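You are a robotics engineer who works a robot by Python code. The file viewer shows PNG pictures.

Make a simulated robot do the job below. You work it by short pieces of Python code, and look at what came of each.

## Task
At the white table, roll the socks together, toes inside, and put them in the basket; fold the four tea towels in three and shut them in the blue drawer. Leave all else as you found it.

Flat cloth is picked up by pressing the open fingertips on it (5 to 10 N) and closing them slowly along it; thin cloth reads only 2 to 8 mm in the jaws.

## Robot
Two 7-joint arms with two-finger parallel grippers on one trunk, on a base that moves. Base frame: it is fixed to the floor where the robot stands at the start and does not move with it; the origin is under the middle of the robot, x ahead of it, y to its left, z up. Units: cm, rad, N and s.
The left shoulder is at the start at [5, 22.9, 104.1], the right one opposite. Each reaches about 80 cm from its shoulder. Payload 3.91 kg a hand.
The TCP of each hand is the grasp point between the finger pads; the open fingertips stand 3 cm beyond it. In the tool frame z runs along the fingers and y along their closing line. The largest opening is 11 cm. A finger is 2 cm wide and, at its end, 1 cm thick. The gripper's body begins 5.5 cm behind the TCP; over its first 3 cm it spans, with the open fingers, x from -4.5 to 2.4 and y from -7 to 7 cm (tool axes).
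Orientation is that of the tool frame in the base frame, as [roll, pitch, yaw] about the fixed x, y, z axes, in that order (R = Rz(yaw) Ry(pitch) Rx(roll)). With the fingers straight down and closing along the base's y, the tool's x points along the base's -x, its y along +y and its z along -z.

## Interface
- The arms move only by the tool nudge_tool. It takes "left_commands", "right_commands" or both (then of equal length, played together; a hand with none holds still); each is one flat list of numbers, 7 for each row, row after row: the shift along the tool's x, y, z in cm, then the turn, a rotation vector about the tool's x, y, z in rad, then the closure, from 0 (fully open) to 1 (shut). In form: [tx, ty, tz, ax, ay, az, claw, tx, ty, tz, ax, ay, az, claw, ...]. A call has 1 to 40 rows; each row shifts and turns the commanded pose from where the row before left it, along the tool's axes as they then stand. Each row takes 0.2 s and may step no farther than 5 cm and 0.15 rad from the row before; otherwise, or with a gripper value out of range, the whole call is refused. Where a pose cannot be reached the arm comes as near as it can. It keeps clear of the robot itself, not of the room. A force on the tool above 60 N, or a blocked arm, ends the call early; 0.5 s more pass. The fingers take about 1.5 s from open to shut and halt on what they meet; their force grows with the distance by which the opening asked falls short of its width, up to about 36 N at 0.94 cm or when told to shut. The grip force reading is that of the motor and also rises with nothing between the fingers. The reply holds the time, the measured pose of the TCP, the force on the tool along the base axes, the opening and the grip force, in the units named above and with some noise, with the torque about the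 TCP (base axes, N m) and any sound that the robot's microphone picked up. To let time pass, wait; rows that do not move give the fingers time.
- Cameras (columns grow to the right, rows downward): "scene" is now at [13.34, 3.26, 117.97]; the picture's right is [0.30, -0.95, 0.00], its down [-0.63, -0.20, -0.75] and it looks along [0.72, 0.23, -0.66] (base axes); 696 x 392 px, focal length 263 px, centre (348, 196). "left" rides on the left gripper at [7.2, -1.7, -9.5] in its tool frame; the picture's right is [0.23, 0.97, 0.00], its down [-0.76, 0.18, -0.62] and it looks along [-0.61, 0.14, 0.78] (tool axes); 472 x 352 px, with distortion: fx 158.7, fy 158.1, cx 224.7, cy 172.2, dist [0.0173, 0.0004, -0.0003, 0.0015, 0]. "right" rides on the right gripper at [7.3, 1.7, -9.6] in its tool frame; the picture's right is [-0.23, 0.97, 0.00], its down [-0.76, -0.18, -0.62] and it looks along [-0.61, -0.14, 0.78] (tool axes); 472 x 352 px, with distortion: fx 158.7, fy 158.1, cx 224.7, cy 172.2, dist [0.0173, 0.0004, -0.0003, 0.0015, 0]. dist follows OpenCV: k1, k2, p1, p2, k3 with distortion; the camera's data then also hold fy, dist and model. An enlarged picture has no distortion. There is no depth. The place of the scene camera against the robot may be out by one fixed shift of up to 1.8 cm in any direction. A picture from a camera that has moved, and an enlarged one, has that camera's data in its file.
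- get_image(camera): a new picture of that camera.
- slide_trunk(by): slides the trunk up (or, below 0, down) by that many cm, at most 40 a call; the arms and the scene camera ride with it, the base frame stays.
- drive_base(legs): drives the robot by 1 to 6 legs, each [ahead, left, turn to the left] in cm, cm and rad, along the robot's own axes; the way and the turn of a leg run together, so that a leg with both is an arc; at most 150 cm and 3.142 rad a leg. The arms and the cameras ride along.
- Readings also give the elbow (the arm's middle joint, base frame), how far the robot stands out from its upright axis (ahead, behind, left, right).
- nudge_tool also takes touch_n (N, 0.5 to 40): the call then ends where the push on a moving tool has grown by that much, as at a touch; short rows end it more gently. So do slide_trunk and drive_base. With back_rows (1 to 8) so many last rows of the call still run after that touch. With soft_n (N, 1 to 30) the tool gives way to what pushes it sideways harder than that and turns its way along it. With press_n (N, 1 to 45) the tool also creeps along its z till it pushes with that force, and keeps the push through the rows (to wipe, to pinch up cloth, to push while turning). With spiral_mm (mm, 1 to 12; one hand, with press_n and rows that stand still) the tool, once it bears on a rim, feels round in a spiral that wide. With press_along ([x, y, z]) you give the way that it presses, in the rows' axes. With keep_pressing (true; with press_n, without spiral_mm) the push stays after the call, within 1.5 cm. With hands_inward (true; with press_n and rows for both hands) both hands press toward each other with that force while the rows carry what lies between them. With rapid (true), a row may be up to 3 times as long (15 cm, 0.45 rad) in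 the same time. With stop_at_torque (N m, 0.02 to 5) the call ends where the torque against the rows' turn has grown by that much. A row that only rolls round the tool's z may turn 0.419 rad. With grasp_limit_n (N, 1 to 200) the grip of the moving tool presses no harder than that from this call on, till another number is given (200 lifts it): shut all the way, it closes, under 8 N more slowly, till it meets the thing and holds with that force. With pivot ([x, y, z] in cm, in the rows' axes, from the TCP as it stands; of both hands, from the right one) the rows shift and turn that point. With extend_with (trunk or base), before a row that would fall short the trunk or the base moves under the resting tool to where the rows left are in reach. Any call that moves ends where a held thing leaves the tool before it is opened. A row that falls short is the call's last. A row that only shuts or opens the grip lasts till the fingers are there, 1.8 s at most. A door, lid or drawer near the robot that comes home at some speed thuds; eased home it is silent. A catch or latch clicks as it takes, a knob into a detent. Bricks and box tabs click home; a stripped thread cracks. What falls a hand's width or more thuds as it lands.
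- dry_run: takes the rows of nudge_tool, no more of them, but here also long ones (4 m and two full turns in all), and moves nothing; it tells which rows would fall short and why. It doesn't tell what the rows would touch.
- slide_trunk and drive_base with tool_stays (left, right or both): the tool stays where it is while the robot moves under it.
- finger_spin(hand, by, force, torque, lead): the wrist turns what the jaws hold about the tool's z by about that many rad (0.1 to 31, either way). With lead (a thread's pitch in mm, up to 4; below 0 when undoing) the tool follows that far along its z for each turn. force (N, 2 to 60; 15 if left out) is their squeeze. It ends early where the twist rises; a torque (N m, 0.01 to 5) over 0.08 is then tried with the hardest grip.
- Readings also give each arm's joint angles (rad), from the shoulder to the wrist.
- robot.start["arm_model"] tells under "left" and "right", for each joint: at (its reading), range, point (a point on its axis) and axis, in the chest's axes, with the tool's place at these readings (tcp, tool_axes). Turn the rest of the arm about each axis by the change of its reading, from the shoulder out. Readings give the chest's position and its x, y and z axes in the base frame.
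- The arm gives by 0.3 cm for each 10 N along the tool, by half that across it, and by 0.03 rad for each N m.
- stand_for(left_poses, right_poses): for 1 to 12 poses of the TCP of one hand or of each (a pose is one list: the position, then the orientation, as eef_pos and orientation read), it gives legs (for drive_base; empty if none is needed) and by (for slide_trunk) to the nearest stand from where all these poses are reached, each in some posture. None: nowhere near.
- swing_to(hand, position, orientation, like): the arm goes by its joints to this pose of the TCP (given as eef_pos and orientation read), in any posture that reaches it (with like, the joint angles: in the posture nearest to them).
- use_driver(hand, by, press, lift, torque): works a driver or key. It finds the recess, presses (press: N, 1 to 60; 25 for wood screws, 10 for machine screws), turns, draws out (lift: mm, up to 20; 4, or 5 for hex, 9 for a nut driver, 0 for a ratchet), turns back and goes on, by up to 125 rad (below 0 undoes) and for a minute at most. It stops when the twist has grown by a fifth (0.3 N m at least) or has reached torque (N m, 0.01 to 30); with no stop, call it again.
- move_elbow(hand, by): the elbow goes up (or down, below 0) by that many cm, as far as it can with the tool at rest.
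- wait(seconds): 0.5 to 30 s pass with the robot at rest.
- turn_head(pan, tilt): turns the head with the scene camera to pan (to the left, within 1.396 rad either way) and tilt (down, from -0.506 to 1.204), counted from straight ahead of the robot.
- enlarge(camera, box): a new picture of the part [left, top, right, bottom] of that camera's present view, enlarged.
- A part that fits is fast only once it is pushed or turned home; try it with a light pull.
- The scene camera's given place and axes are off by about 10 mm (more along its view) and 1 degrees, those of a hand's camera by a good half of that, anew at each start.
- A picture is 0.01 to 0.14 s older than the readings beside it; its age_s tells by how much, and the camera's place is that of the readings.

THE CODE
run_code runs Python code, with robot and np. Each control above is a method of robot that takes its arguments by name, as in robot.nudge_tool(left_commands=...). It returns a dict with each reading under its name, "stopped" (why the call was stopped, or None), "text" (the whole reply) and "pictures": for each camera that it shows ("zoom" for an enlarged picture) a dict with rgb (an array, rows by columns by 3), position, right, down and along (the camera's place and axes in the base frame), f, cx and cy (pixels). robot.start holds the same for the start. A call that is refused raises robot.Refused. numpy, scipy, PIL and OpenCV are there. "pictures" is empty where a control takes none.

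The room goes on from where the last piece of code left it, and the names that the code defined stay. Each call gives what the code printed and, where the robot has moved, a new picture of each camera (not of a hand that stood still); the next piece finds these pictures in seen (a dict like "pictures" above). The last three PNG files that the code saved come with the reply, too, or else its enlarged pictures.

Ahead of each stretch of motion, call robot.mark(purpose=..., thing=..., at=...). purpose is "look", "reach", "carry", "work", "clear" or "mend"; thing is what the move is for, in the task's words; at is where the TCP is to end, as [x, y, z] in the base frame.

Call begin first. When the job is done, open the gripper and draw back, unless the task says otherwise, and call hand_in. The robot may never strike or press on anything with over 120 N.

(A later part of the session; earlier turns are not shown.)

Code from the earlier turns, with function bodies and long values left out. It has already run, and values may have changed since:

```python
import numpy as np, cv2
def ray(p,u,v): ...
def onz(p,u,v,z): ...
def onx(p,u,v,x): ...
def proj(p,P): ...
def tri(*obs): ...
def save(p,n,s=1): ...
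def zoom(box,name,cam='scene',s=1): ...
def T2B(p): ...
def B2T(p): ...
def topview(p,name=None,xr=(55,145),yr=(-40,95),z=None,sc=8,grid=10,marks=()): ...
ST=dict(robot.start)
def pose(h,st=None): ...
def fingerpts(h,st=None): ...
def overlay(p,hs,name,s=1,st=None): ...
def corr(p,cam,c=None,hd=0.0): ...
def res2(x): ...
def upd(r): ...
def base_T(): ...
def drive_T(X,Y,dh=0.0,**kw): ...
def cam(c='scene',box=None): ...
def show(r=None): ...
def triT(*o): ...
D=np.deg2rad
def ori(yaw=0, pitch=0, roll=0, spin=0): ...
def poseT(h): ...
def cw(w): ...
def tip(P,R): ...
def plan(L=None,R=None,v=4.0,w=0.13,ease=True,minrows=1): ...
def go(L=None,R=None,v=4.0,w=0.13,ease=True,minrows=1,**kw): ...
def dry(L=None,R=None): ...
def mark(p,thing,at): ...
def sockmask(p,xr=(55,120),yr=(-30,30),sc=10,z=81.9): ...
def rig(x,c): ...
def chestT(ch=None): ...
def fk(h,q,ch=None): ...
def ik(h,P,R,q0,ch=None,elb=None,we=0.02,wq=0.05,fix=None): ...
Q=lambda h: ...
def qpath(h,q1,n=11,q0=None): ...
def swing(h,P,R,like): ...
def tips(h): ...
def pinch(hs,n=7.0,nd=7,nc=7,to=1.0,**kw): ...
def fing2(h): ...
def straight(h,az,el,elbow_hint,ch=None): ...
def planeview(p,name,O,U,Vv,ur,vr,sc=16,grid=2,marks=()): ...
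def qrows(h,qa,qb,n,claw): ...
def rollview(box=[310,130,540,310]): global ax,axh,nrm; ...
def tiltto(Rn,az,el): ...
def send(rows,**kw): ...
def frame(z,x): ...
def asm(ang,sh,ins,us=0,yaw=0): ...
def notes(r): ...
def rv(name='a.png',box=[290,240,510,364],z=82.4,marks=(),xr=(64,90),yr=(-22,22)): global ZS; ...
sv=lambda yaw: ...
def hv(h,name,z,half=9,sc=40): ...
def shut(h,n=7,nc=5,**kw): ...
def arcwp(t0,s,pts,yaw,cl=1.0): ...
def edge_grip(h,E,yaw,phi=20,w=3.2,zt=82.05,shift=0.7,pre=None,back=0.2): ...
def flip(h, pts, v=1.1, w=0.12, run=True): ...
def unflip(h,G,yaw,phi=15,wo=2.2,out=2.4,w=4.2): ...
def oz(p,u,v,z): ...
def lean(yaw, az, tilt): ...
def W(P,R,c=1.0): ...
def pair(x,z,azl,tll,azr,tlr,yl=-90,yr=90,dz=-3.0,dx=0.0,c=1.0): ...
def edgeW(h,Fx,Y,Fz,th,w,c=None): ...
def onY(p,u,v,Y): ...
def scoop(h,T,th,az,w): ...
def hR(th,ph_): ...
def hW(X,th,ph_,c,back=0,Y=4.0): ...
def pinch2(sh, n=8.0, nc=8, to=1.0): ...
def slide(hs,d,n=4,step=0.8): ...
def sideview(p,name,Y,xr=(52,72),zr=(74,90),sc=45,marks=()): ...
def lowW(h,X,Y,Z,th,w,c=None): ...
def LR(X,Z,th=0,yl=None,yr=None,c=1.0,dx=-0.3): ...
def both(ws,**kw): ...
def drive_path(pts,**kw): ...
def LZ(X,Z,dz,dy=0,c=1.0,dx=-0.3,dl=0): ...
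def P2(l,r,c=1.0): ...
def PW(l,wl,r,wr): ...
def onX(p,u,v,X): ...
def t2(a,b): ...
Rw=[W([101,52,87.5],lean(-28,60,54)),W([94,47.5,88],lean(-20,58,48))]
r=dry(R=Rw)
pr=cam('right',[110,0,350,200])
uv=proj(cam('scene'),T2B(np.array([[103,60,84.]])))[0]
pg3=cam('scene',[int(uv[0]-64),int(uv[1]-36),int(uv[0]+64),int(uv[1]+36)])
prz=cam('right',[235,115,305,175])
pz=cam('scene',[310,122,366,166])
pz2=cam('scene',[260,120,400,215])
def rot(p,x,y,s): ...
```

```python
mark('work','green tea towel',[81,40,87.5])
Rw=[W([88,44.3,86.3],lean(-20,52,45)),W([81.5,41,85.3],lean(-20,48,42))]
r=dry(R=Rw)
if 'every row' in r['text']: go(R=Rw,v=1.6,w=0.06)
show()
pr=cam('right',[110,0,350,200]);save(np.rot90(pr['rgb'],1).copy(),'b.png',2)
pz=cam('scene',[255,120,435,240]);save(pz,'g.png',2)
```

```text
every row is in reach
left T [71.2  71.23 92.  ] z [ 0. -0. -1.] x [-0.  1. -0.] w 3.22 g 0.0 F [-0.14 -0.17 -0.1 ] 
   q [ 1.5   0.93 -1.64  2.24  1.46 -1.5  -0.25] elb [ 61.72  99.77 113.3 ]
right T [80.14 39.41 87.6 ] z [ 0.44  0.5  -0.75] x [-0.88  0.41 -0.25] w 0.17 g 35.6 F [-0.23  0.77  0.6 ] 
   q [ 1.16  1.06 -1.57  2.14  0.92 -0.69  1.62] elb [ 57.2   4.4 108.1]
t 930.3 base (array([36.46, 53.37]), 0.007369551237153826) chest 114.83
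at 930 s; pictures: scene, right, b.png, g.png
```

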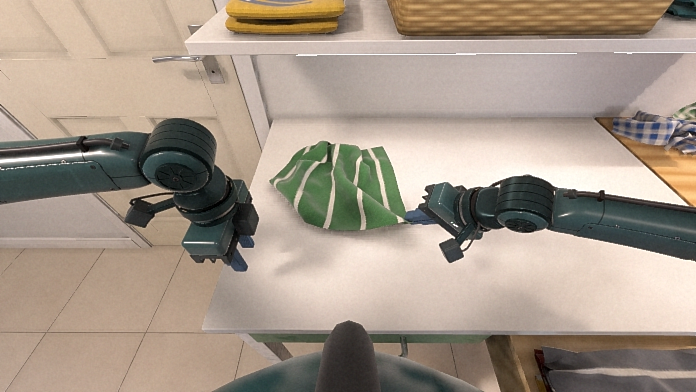

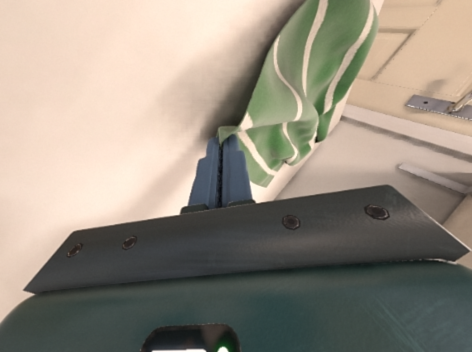

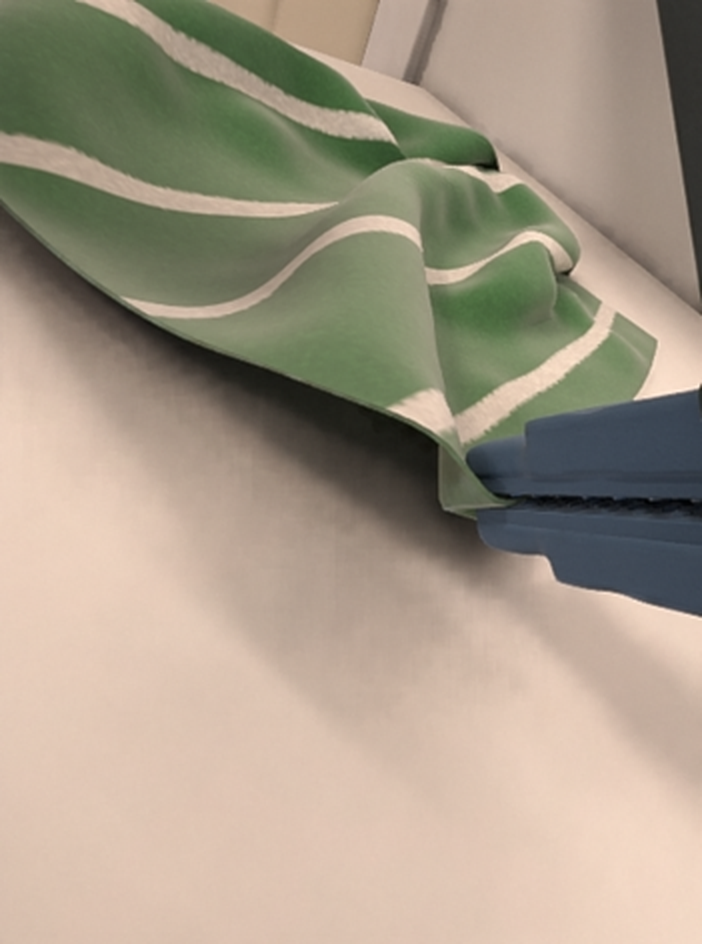

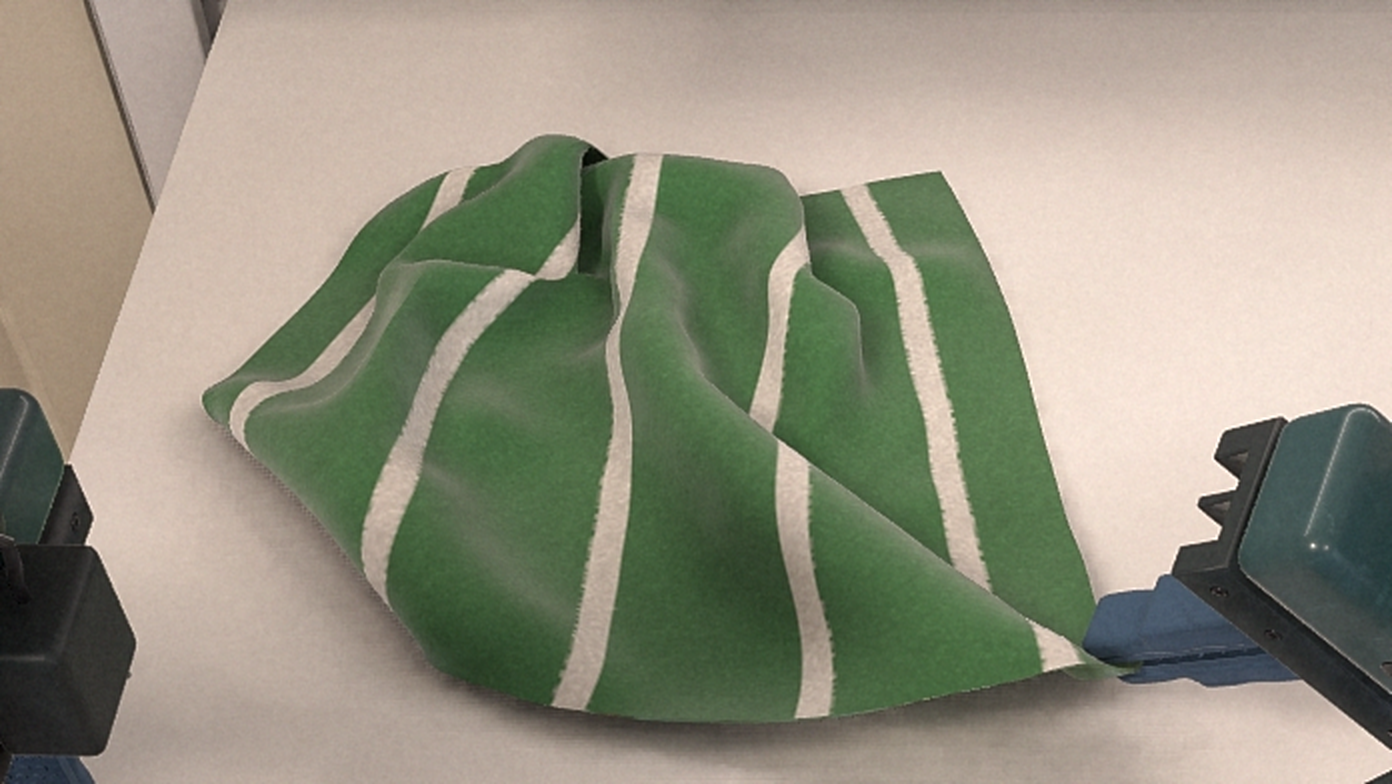

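```python
for n,(u,v) in dict(C=(941,172),Cs=(855,187),e=(805,197),m=(1000,290),m2=(1060,500),m3=(1095,600)).items(): print(n,oz(pz,u/2,v/2,82.0))
save(cam('scene',[355,135,400,170]),'a.png',1.5)
save(np.rot90(cam('right',[245,155,290,200])['rgb'],1).copy(),'b.png',1.5)
topview(pz,'t.png',xr=(75,120),yr=(35,80),sc=20,z=82,grid=5);
```

```text
C [110.   44.5  82. ]
Cs [109.   48.2  82. ]
e [108.4  50.4  82. ]
m [102.4  42.7  82. ]
m2 [91.  41.7 82. ]
m3 [86.5 41.1 82. ]
at 930 s; pictures: a.png, b.png, t.png
```

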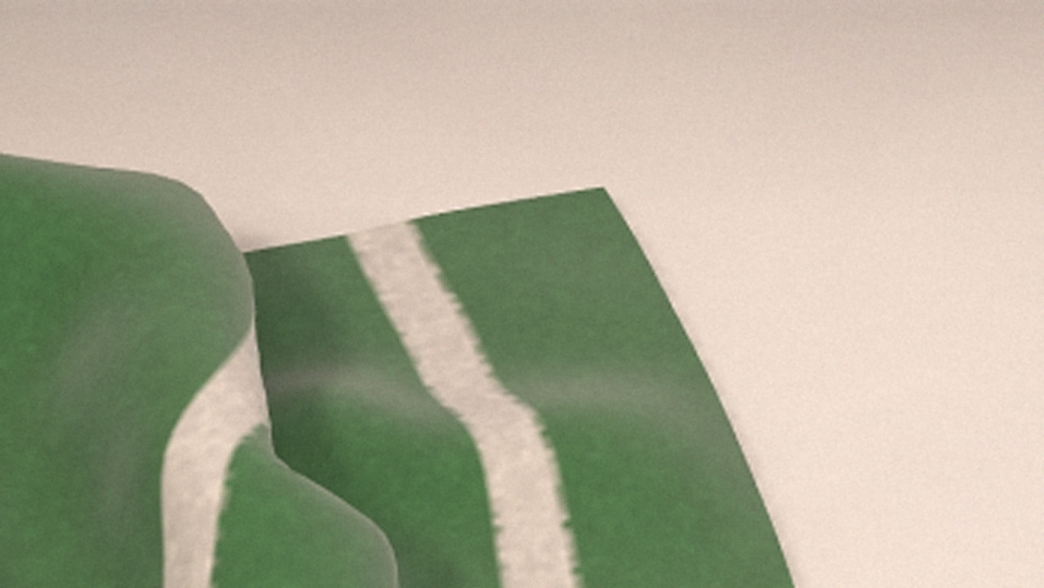

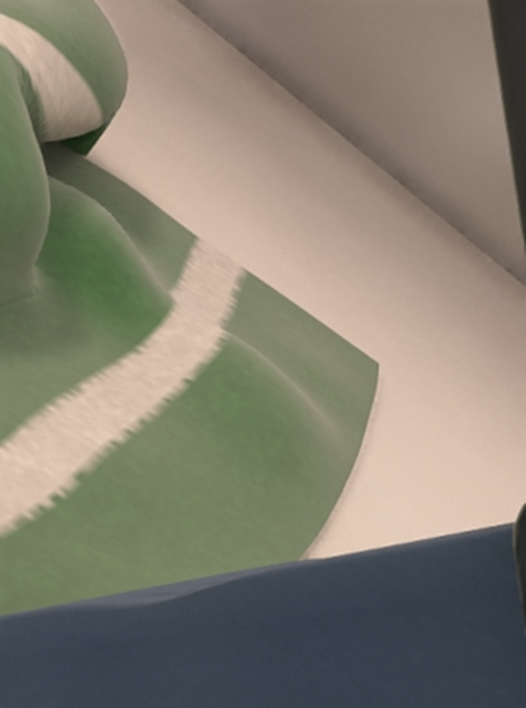

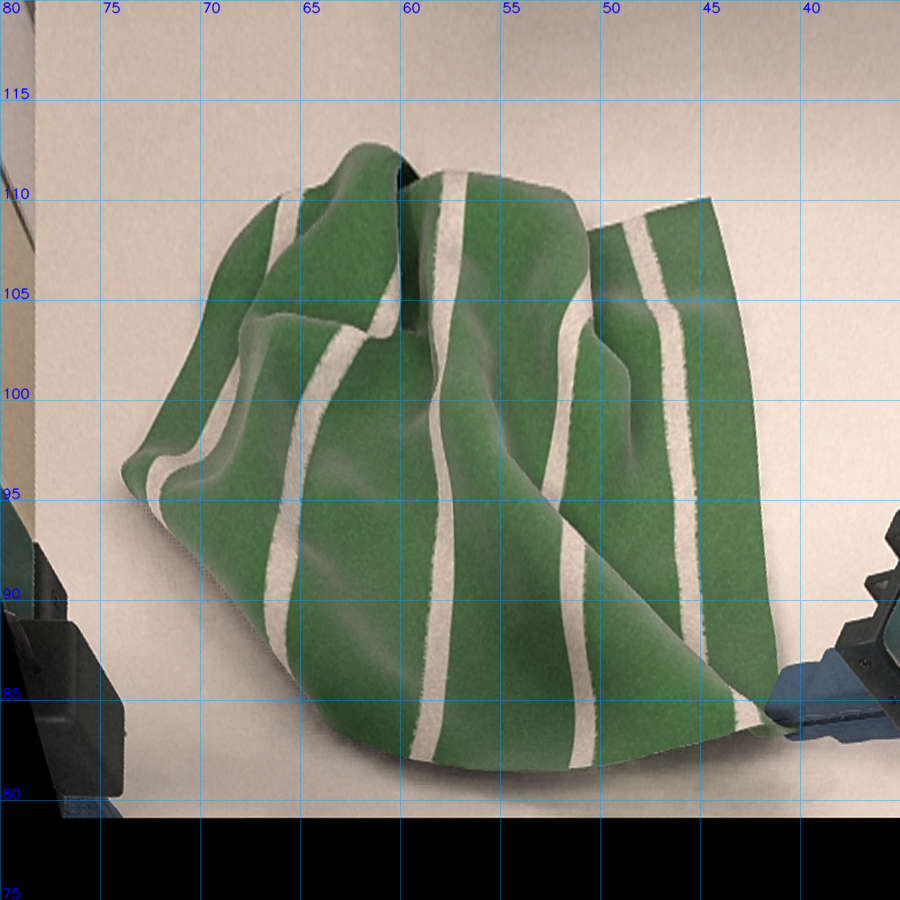

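```python
mark('work','green tea towel',[64,40,91])
Rw=[W([72,41,85.5],lean(-10,70,35)),W([65.5,41.5,87],lean(0,100,30)),W([63.3,42,89.5],lean(5,110,30))]
Lw=[W([72,71,93],lean(-110,0,0),cw(4.0)),W([76,69,96],lean(-135,0,0),cw(4.0)),W([79,66,97],lean(-150,0,0),cw(4.0))]
r=dry(L=Lw,R=Rw)
if 'every row' in r['text']: go(L=Lw,R=Rw,v=1.8,w=0.1)
show()
ps=cam('scene');topview(ps,'t.png',xr=(58,108),yr=(30,80),sc=20,z=82,grid=5);
save(cam('left'),'l.png',2)
```

```text
every row is in reach
left T [78.96 65.95 99.96] z [-0. -0. -1.] x [ 0.87  0.5  -0.  ] w 3.91 g 0.0 F [-0.29  0.07 -0.1 ] 
   q [ 1.64  0.65 -1.52  1.89  1.66 -1.64 -1.38] elb [ 67.27  93.55 116.7 ]
right T [63.84 40.62 92.03] z [-0.17  0.47 -0.86] x [-0.98 -0.12  0.13] w 0.17 g 36.0 F [0.02 0.51 0.4 ] 
   q [ 1.35  1.11 -1.6   2.38  1.69 -1.08  1.09] elb [ 56.82   3.57 111.39]
t 933.5 base (array([36.46, 53.37]), 0.0053695512371538245) chest 114.8
at 934 s; pictures: scene, right, left, t.png, l.png
```

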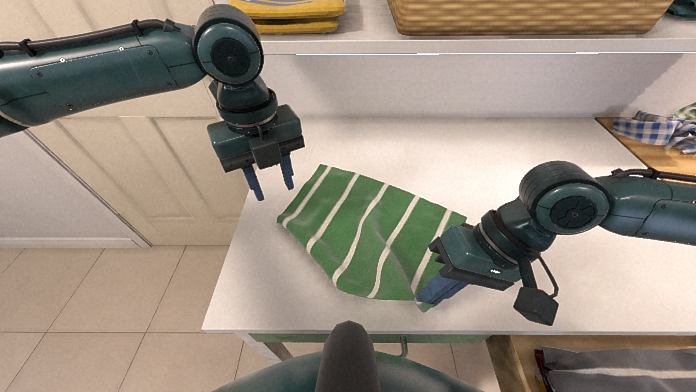

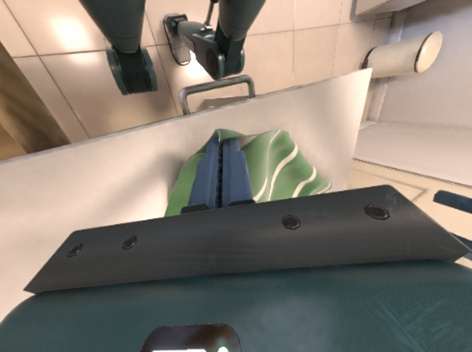

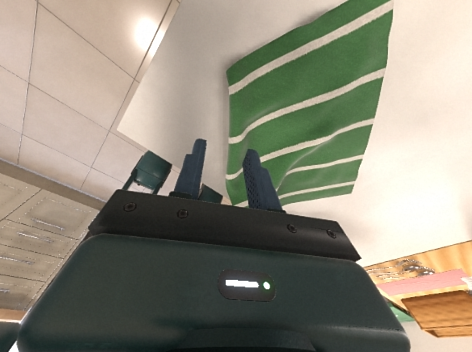

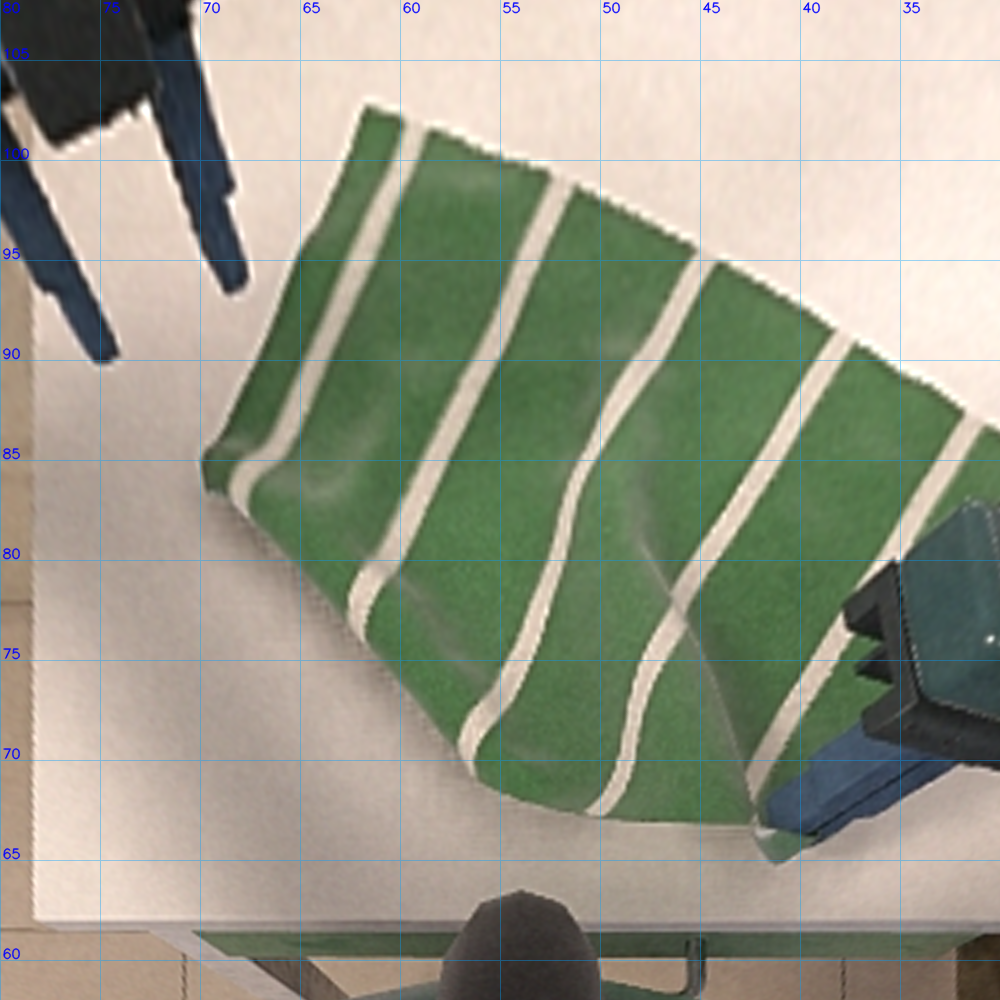

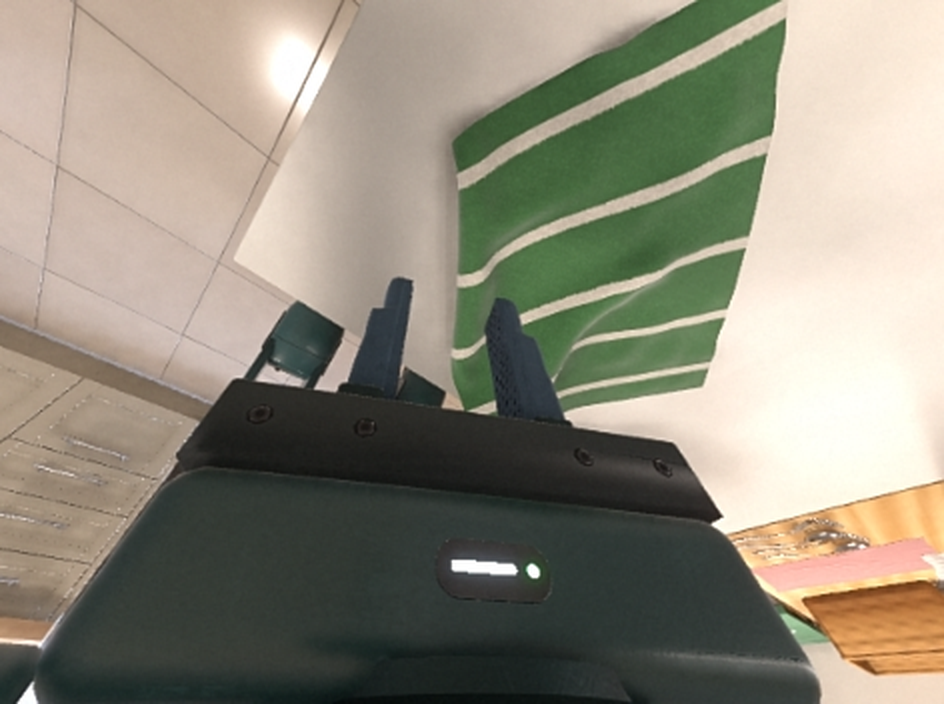

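```python
Rl=lean(10,135,30)
Rw=[W([60.5,43,86.3],lean(8,125,30)),W([59,43.3,83.6],Rl)]
r=dry(R=Rw+[W([59,43.3,83.6],Rl,cw(3)),W([60,41,91],lean(25,135,25),cw(4)),W([75,34,93],lean(100,135,8),cw(4)),W([86,30,88],ori(148),cw(4)),W([86,30,82],ori(148),cw(4))])
r=dry(L=[W([67,46,90],ori(-33),cw(4)),W([66,44,82],ori(-33),cw(4))])
```

```text
every row is in reach
left hand would fall short: row 19 (row 19: the arm would meet the other arm; short by 3.9 cm and 0.0 rad; the last pose is in reach with the trunk moved by -5.0 cm; with extend_with the robot looks for a place from which the rows are in reach)
at 934 s; pictures: scene
```

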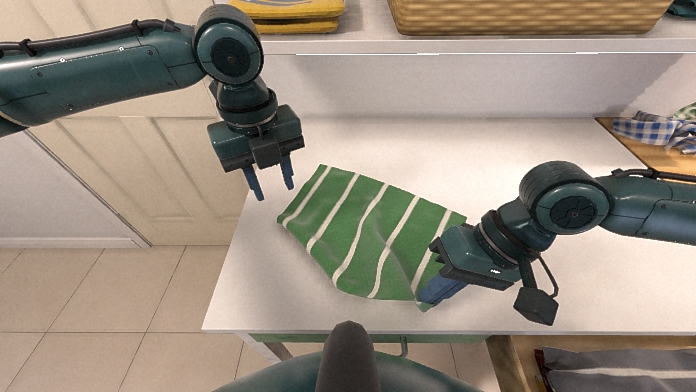

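```python
mark('work','green tea towel',[59.5,42.3,86.3])
go(R=Rw,v=1.6,w=0.1)
show()
save(cam('scene',[340,250,480,345]),'g.png',1.5)
save(cam('right',[120,60,340,220]),'r.png',1.5)
```

```text
left T [78.96 65.96 99.95] z [-0. -0. -1.] x [ 0.87  0.5  -0.  ] w 3.91 g 0.1 F [-0.07  0.12 -0.2 ] 
   q [ 1.64  0.66 -1.52  1.89  1.66 -1.64 -1.38] elb [ 67.27  93.55 116.7 ]
right T [60.06 42.25 86.16] z [-0.35  0.35 -0.87] x [-0.93 -0.23  0.29] w 0.17 g 36.2 F [0.5 0.4 1. ] 
   q [ 1.26  0.93 -1.73  2.31  1.62 -1.12  1.11] elb [ 60.64   6.77 108.5 ]
t 935.1 base (array([36.46, 53.37]), 0.0053695512371538245) chest 114.82
at 935 s; pictures: scene, right, g.png, r.png
```

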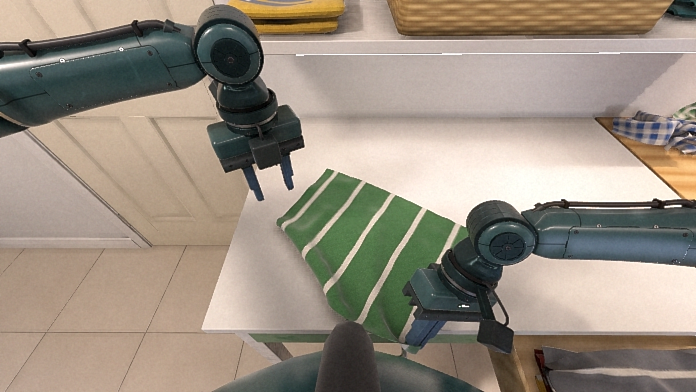

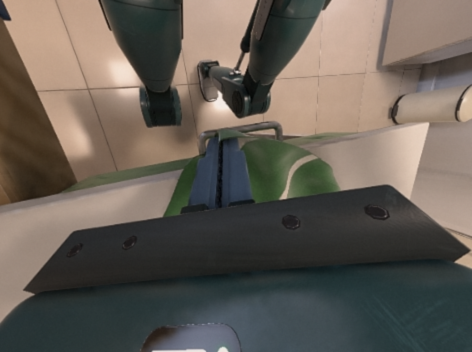

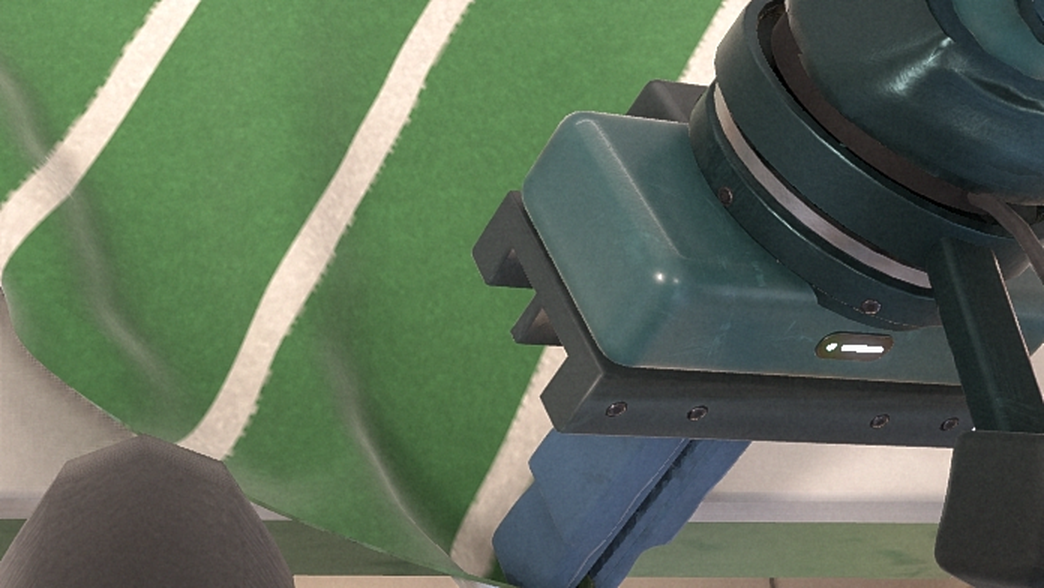

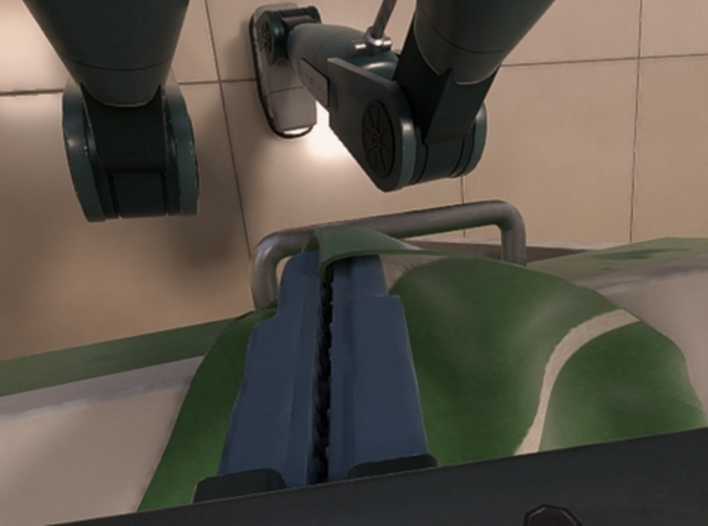

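```python
mark('reach','green tea towel',[84,28,93])
go(R=[W([59,43.3,83.8],Rl,cw(2.5)),W([62,40.5,90],lean(20,135,27),cw(4)),W([74,32,93],lean(90,135,10),cw(4)),W([83,27,90],ori(143),cw(4))],v=3.5)
show()
ps=cam('scene');topview(ps,'t.png',xr=(53,108),yr=(20,75),sc=18,z=82,grid=5);
hv('right','r.png',82.0,half=10,sc=40)
```

```text
left T [ 78.95  65.97 100.03] z [-0. -0. -1.] x [ 0.87  0.5  -0.  ] w 3.91 g 0.1 F [-0.22 -0.05  0.  ] 
   q [ 1.63  0.66 -1.52  1.89  1.65 -1.64 -1.38] elb [ 67.25  93.54 116.91]
right T [82.94 26.93 93.06] z [-0. -0. -1.] x [ 0.79 -0.61 -0.  ] w 4.13 g 0.1 F [0.29 0.34 1.1 ] 
   q [ 1.46  0.95 -1.53  1.77  1.5  -1.54 -1.67] elb [ 61.05   6.38 113.2 ]
t 940.6 base (array([36.46, 53.37]), 0.0053695512371538245) chest 115.19
at 941 s; pictures: scene, right, t.png, r.png
```

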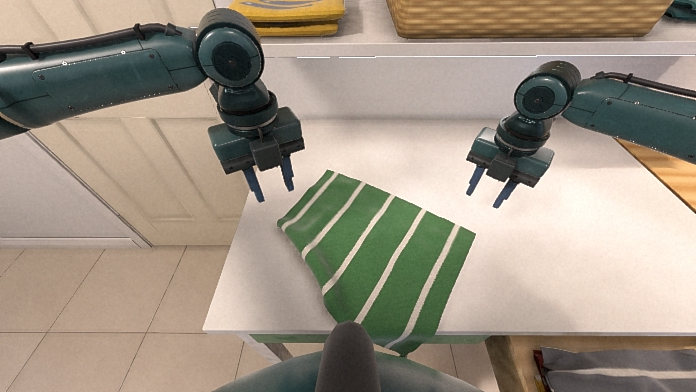

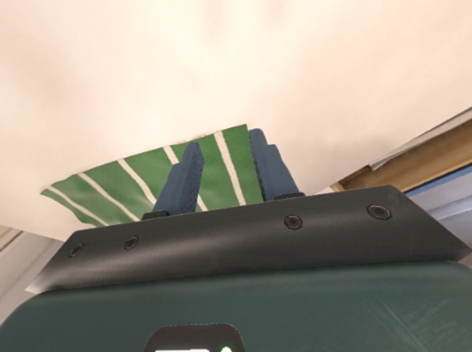

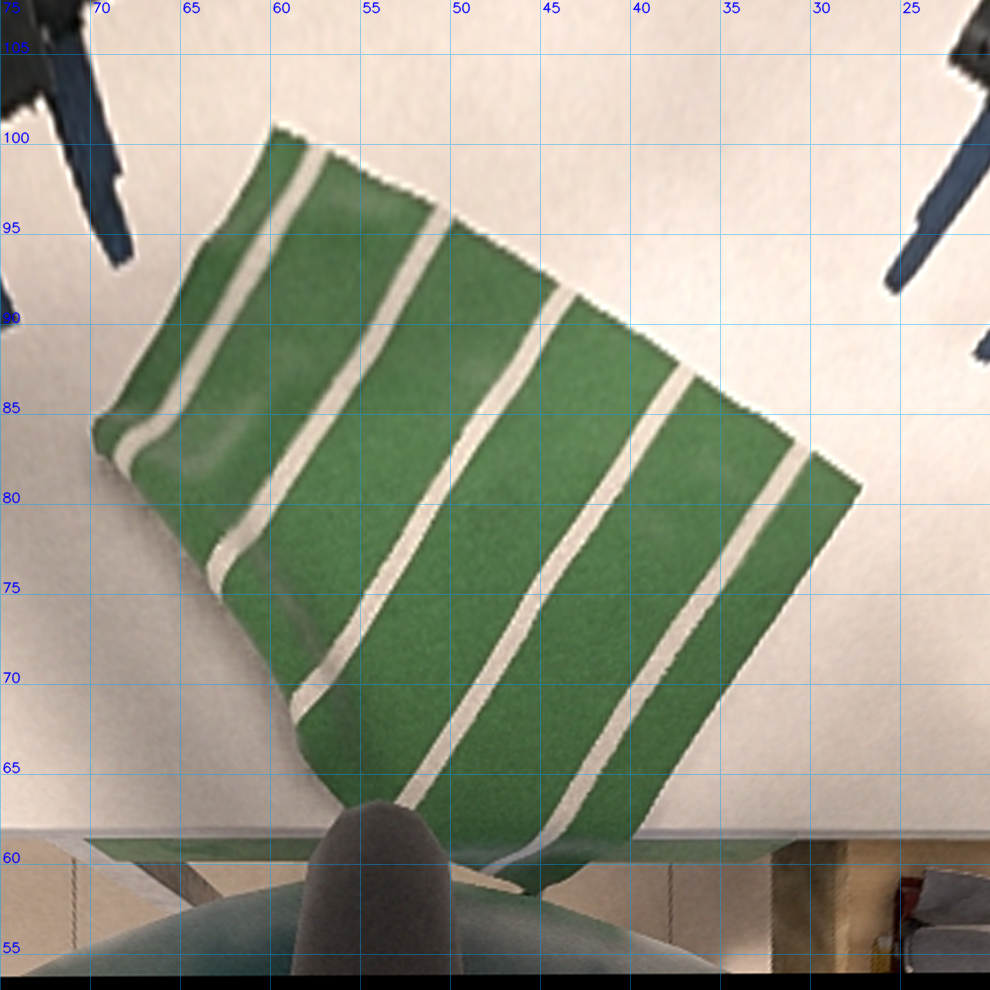

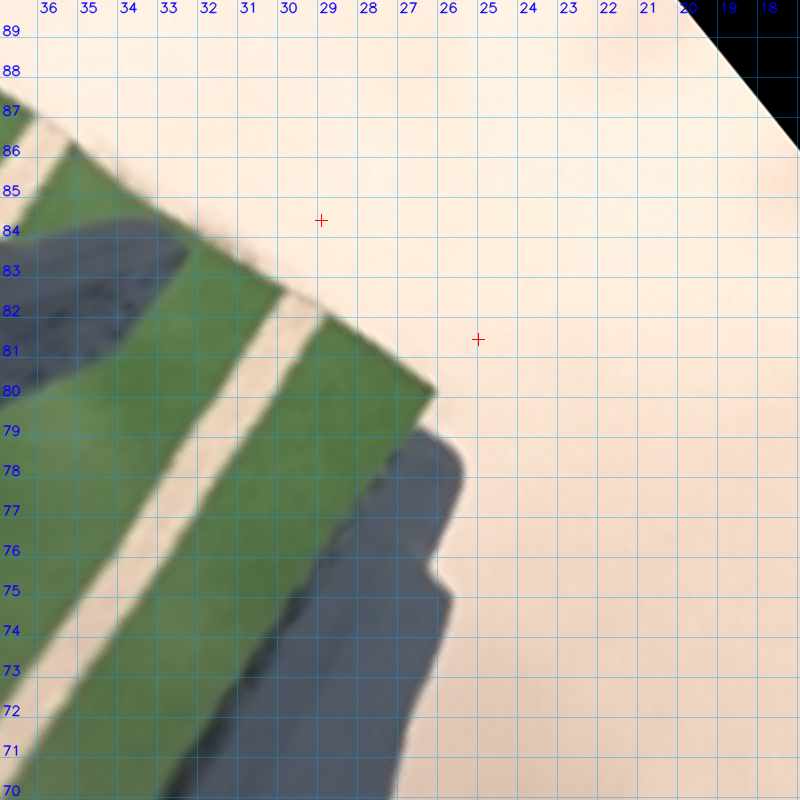

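```python
e=np.array([np.cos(D(55.7)),np.sin(D(55.7)),0]);n_=np.array([-e[1],e[0],0])
Pc=np.array([80.15,26.0,0])+2.75*e+0.45*n_
mark('reach','green tea towel',Pc+[0,0,85])
go(R=[W(Pc+[0,0,85],ori(145.7),cw(4)),W(Pc+[0,0,82.7],ori(145.7),cw(4))],v=2.5)
hv('right','r0.png',82.0,half=7,sc=50)
pinch(['right'],n=8,nd=5,nc=0)
pinch2({'right':0.3*e},n=8,nc=9)
show()
save(cam('right',[150,80,310,210]),'r.png',1.5)
save(cam('scene',[430,195,520,260]),'g.png',1.5)
```

```text
down right [81.37 28.55 82.08] [0.14 0.17 7.5 ]
shut right [81.57 28.85 82.09] [0.65 0.57 6.8 ] 0.22 36.1
left T [ 78.92  65.99 100.03] z [-0. -0. -1.] x [ 0.87  0.5  -0.  ] w 3.91 g 0.1 F [-0.1   0.02 -0.1 ] 
   q [ 1.63  0.66 -1.52  1.89  1.65 -1.64 -1.38] elb [ 67.25  93.54 116.91]
right T [81.57 28.84 85.09] z [ 0.  0. -1.] x [ 0.83 -0.56  0.  ] w 0.22 g 36.1 F [0.65 0.57 6.8 ] 
   q [ 1.31  0.91 -1.58  1.78  1.37 -1.39 -1.66] elb [ 61.45   7.21 109.8 ]
t 947.4 base (array([36.46, 53.37]), 0.007369551237153826) chest 115.19
at 947 s; pictures: scene, right, r0.png, r.png, g.png
```

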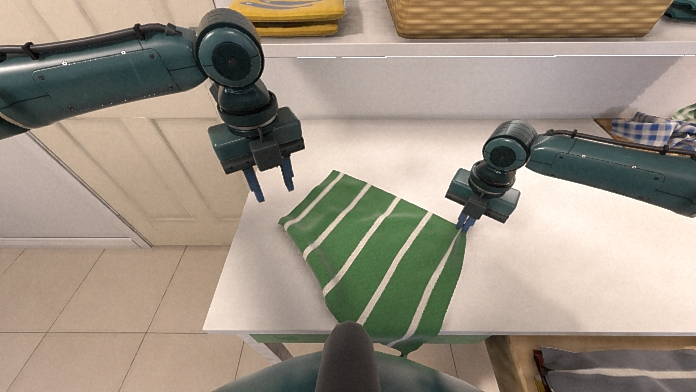

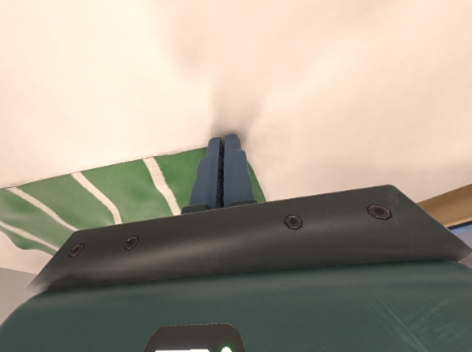

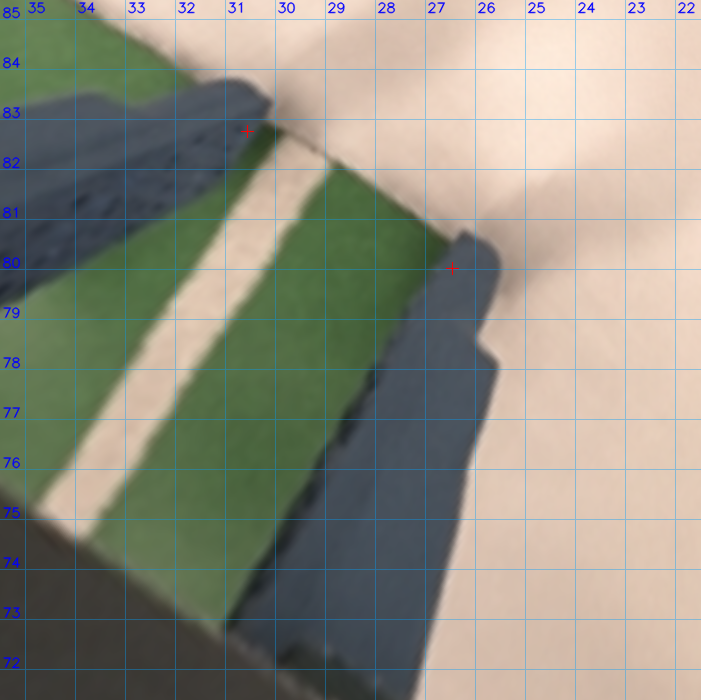

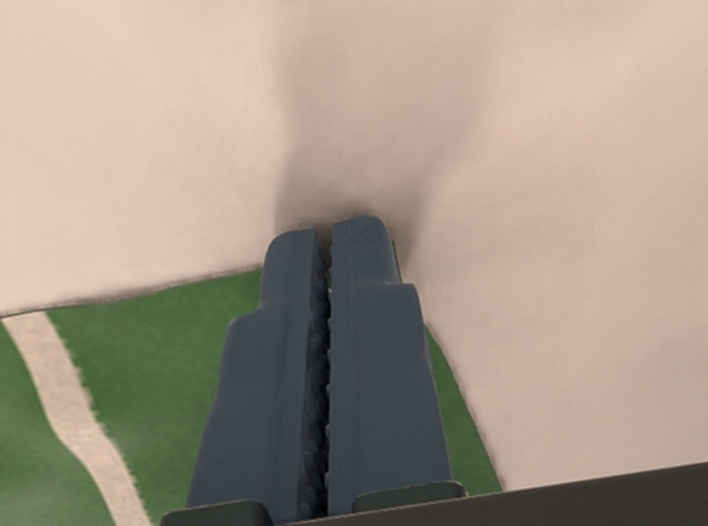

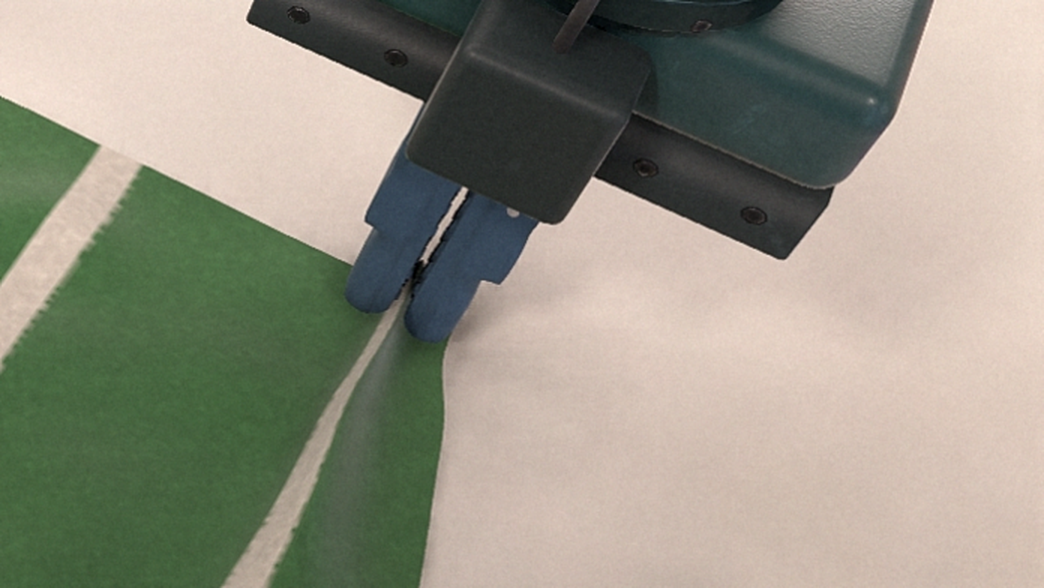

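```python
mark('work','green tea towel',[92,26.5,87])
Rw=[W([83.5,28.3,83.6],lean(146,-10,3)),W([92.8,26.5,84.0],lean(148,-10,15))]
Lw=[W([77,63,96],lean(-135,0,0),cw(4.0)),W([70,57,93],lean(-70,0,0),cw(4.0))]
r=dry(L=Lw+[W([67,45,86],ori(-33),cw(4)),W([67,45,82],ori(-33),cw(4))],R=Rw)
if 'every row' in r['text']: go(L=Lw,R=Rw,v=2.0,w=0.12)
show()
ps=cam('scene');topview(ps,'t.png',xr=(53,108),yr=(20,75),sc=18,z=82,grid=5);
save(cam('left'),'l.png',2)
```

```text
every row is in reach
left T [70.01 57.02 95.87] z [ 0.  0. -1.] x [-0.34  0.94  0.  ] w 3.91 g 0.1 F [-0.07  0.12 -0.1 ] 
   q [ 1.6   0.42 -1.59  2.08  1.59 -1.55  0.43] elb [ 70.66  87.01 115.51]
right T [91.97 26.51 86.54] z [ 0.25 -0.04 -0.97] x [ 0.82 -0.53  0.24] w 0.22 g 36.2 F [0.21 0.46 0.9 ] 
   q [ 1.34  0.82 -1.54  1.53  1.21 -1.26 -1.81] elb [ 63.65   9.14 109.58]
t 950.6 base (array([36.46, 53.37]), 0.0053695512371538245) chest 114.67
at 951 s; pictures: scene, right, left, t.png, l.png
```

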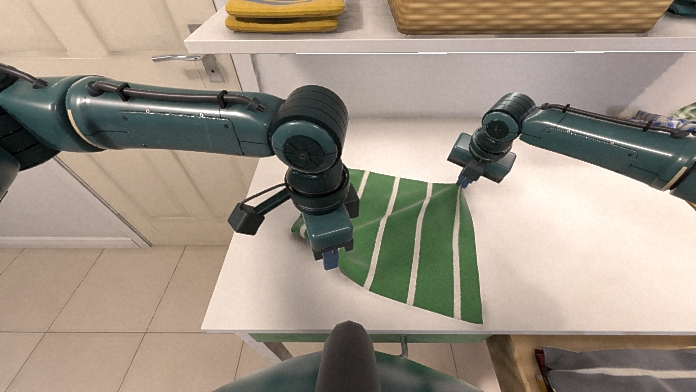

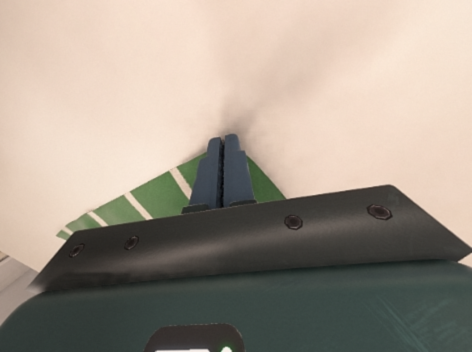

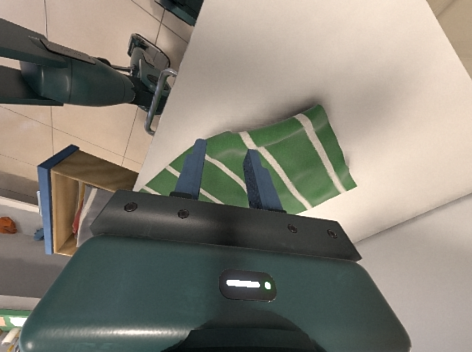

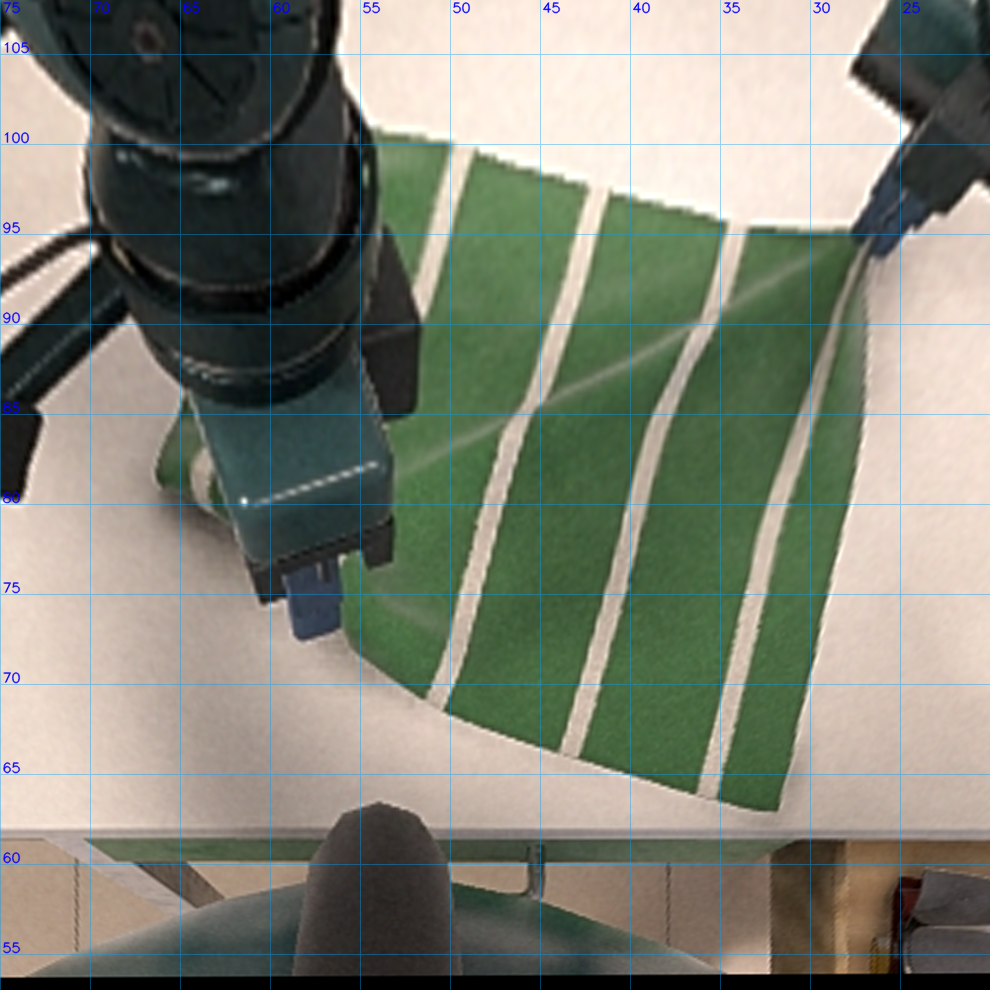

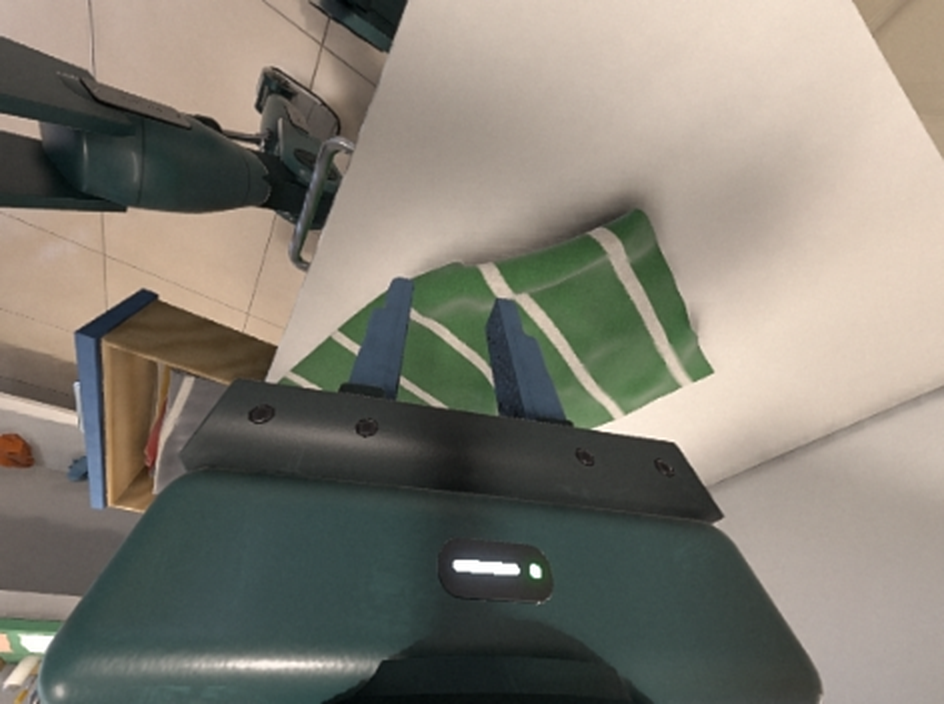

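```python
for yaw in(-13,):
    for Y in(34.5,39,42):
        print(Y);r=dry(L=[W([66,45,89],ori(-35),cw(4)),W([64,Y,85.5],ori(yaw),cw(4)),W([64,Y,82],ori(yaw),cw(4))])
print({k:v for k,v in ST.items() if 'stands' in k or 'out' in k or 'ahead' in k})
```

```text
34.5
every row is in reach
39
every row is in reach
42
every row is in reach
{'stands out': [60.0, 30.0, 39.0, 50.0], "left joints allow a turn about the tool's z of": [3.316, -2.443], "right joints allow a turn about the tool's z of": [5.934, -1.222], 'right hand out of reach, approached as far as the arm can': "row 11 (row 11: the arm would meet the robot's body; short by 0.0 cm and 0.175 rad)", 'left hand out of reach, approached as far as the arm can': 'row 4 (row 4: joint 2 at its end (1 is at the shoulder); short by 0.0 cm and 0.0 rad)'}
at 951 s; pictures: scene
```

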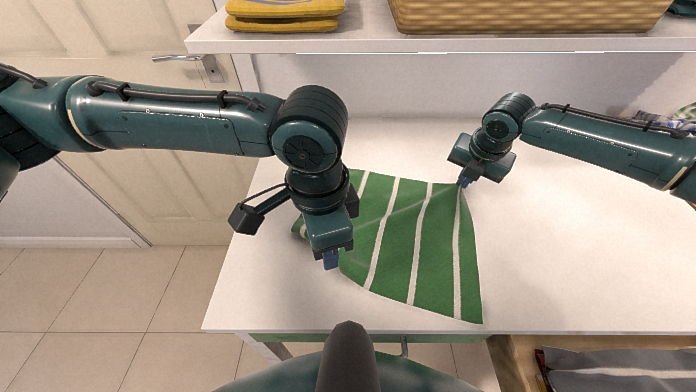

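```python
mark('reach','green tea towel',[64,34.5,88])
go(L=[W([66,45,89],ori(-35),cw(4)),W([64,34.8,85.0],ori(-13),cw(4))],v=3.2)
show()
hv('left','l.png',82.0,half=8,sc=50)
```

```text
left T [64.06 34.76 88.03] z [ 0.01 -0.   -1.  ] x [-0.98  0.22 -0.01] w 3.91 g 0.0 F [ 0.   0.  -0.2] 
   q [ 1.43 -0.34 -1.71  1.48  1.44 -1.46  1.61] elb [ 69.81  64.08 110.51]
right T [91.96 26.5  86.53] z [ 0.25 -0.04 -0.97] x [ 0.82 -0.53  0.24] w 0.22 g 35.6 F [0.21 0.46 0.9 ] 
   q [ 1.36  0.82 -1.57  1.53  1.22 -1.25 -1.8 ] elb [ 63.65   9.16 109.99]
t 953.1 base (array([36.46, 53.37]), 0.0053695512371538245) chest 114.86
at 953 s; pictures: scene, left, l.png
```

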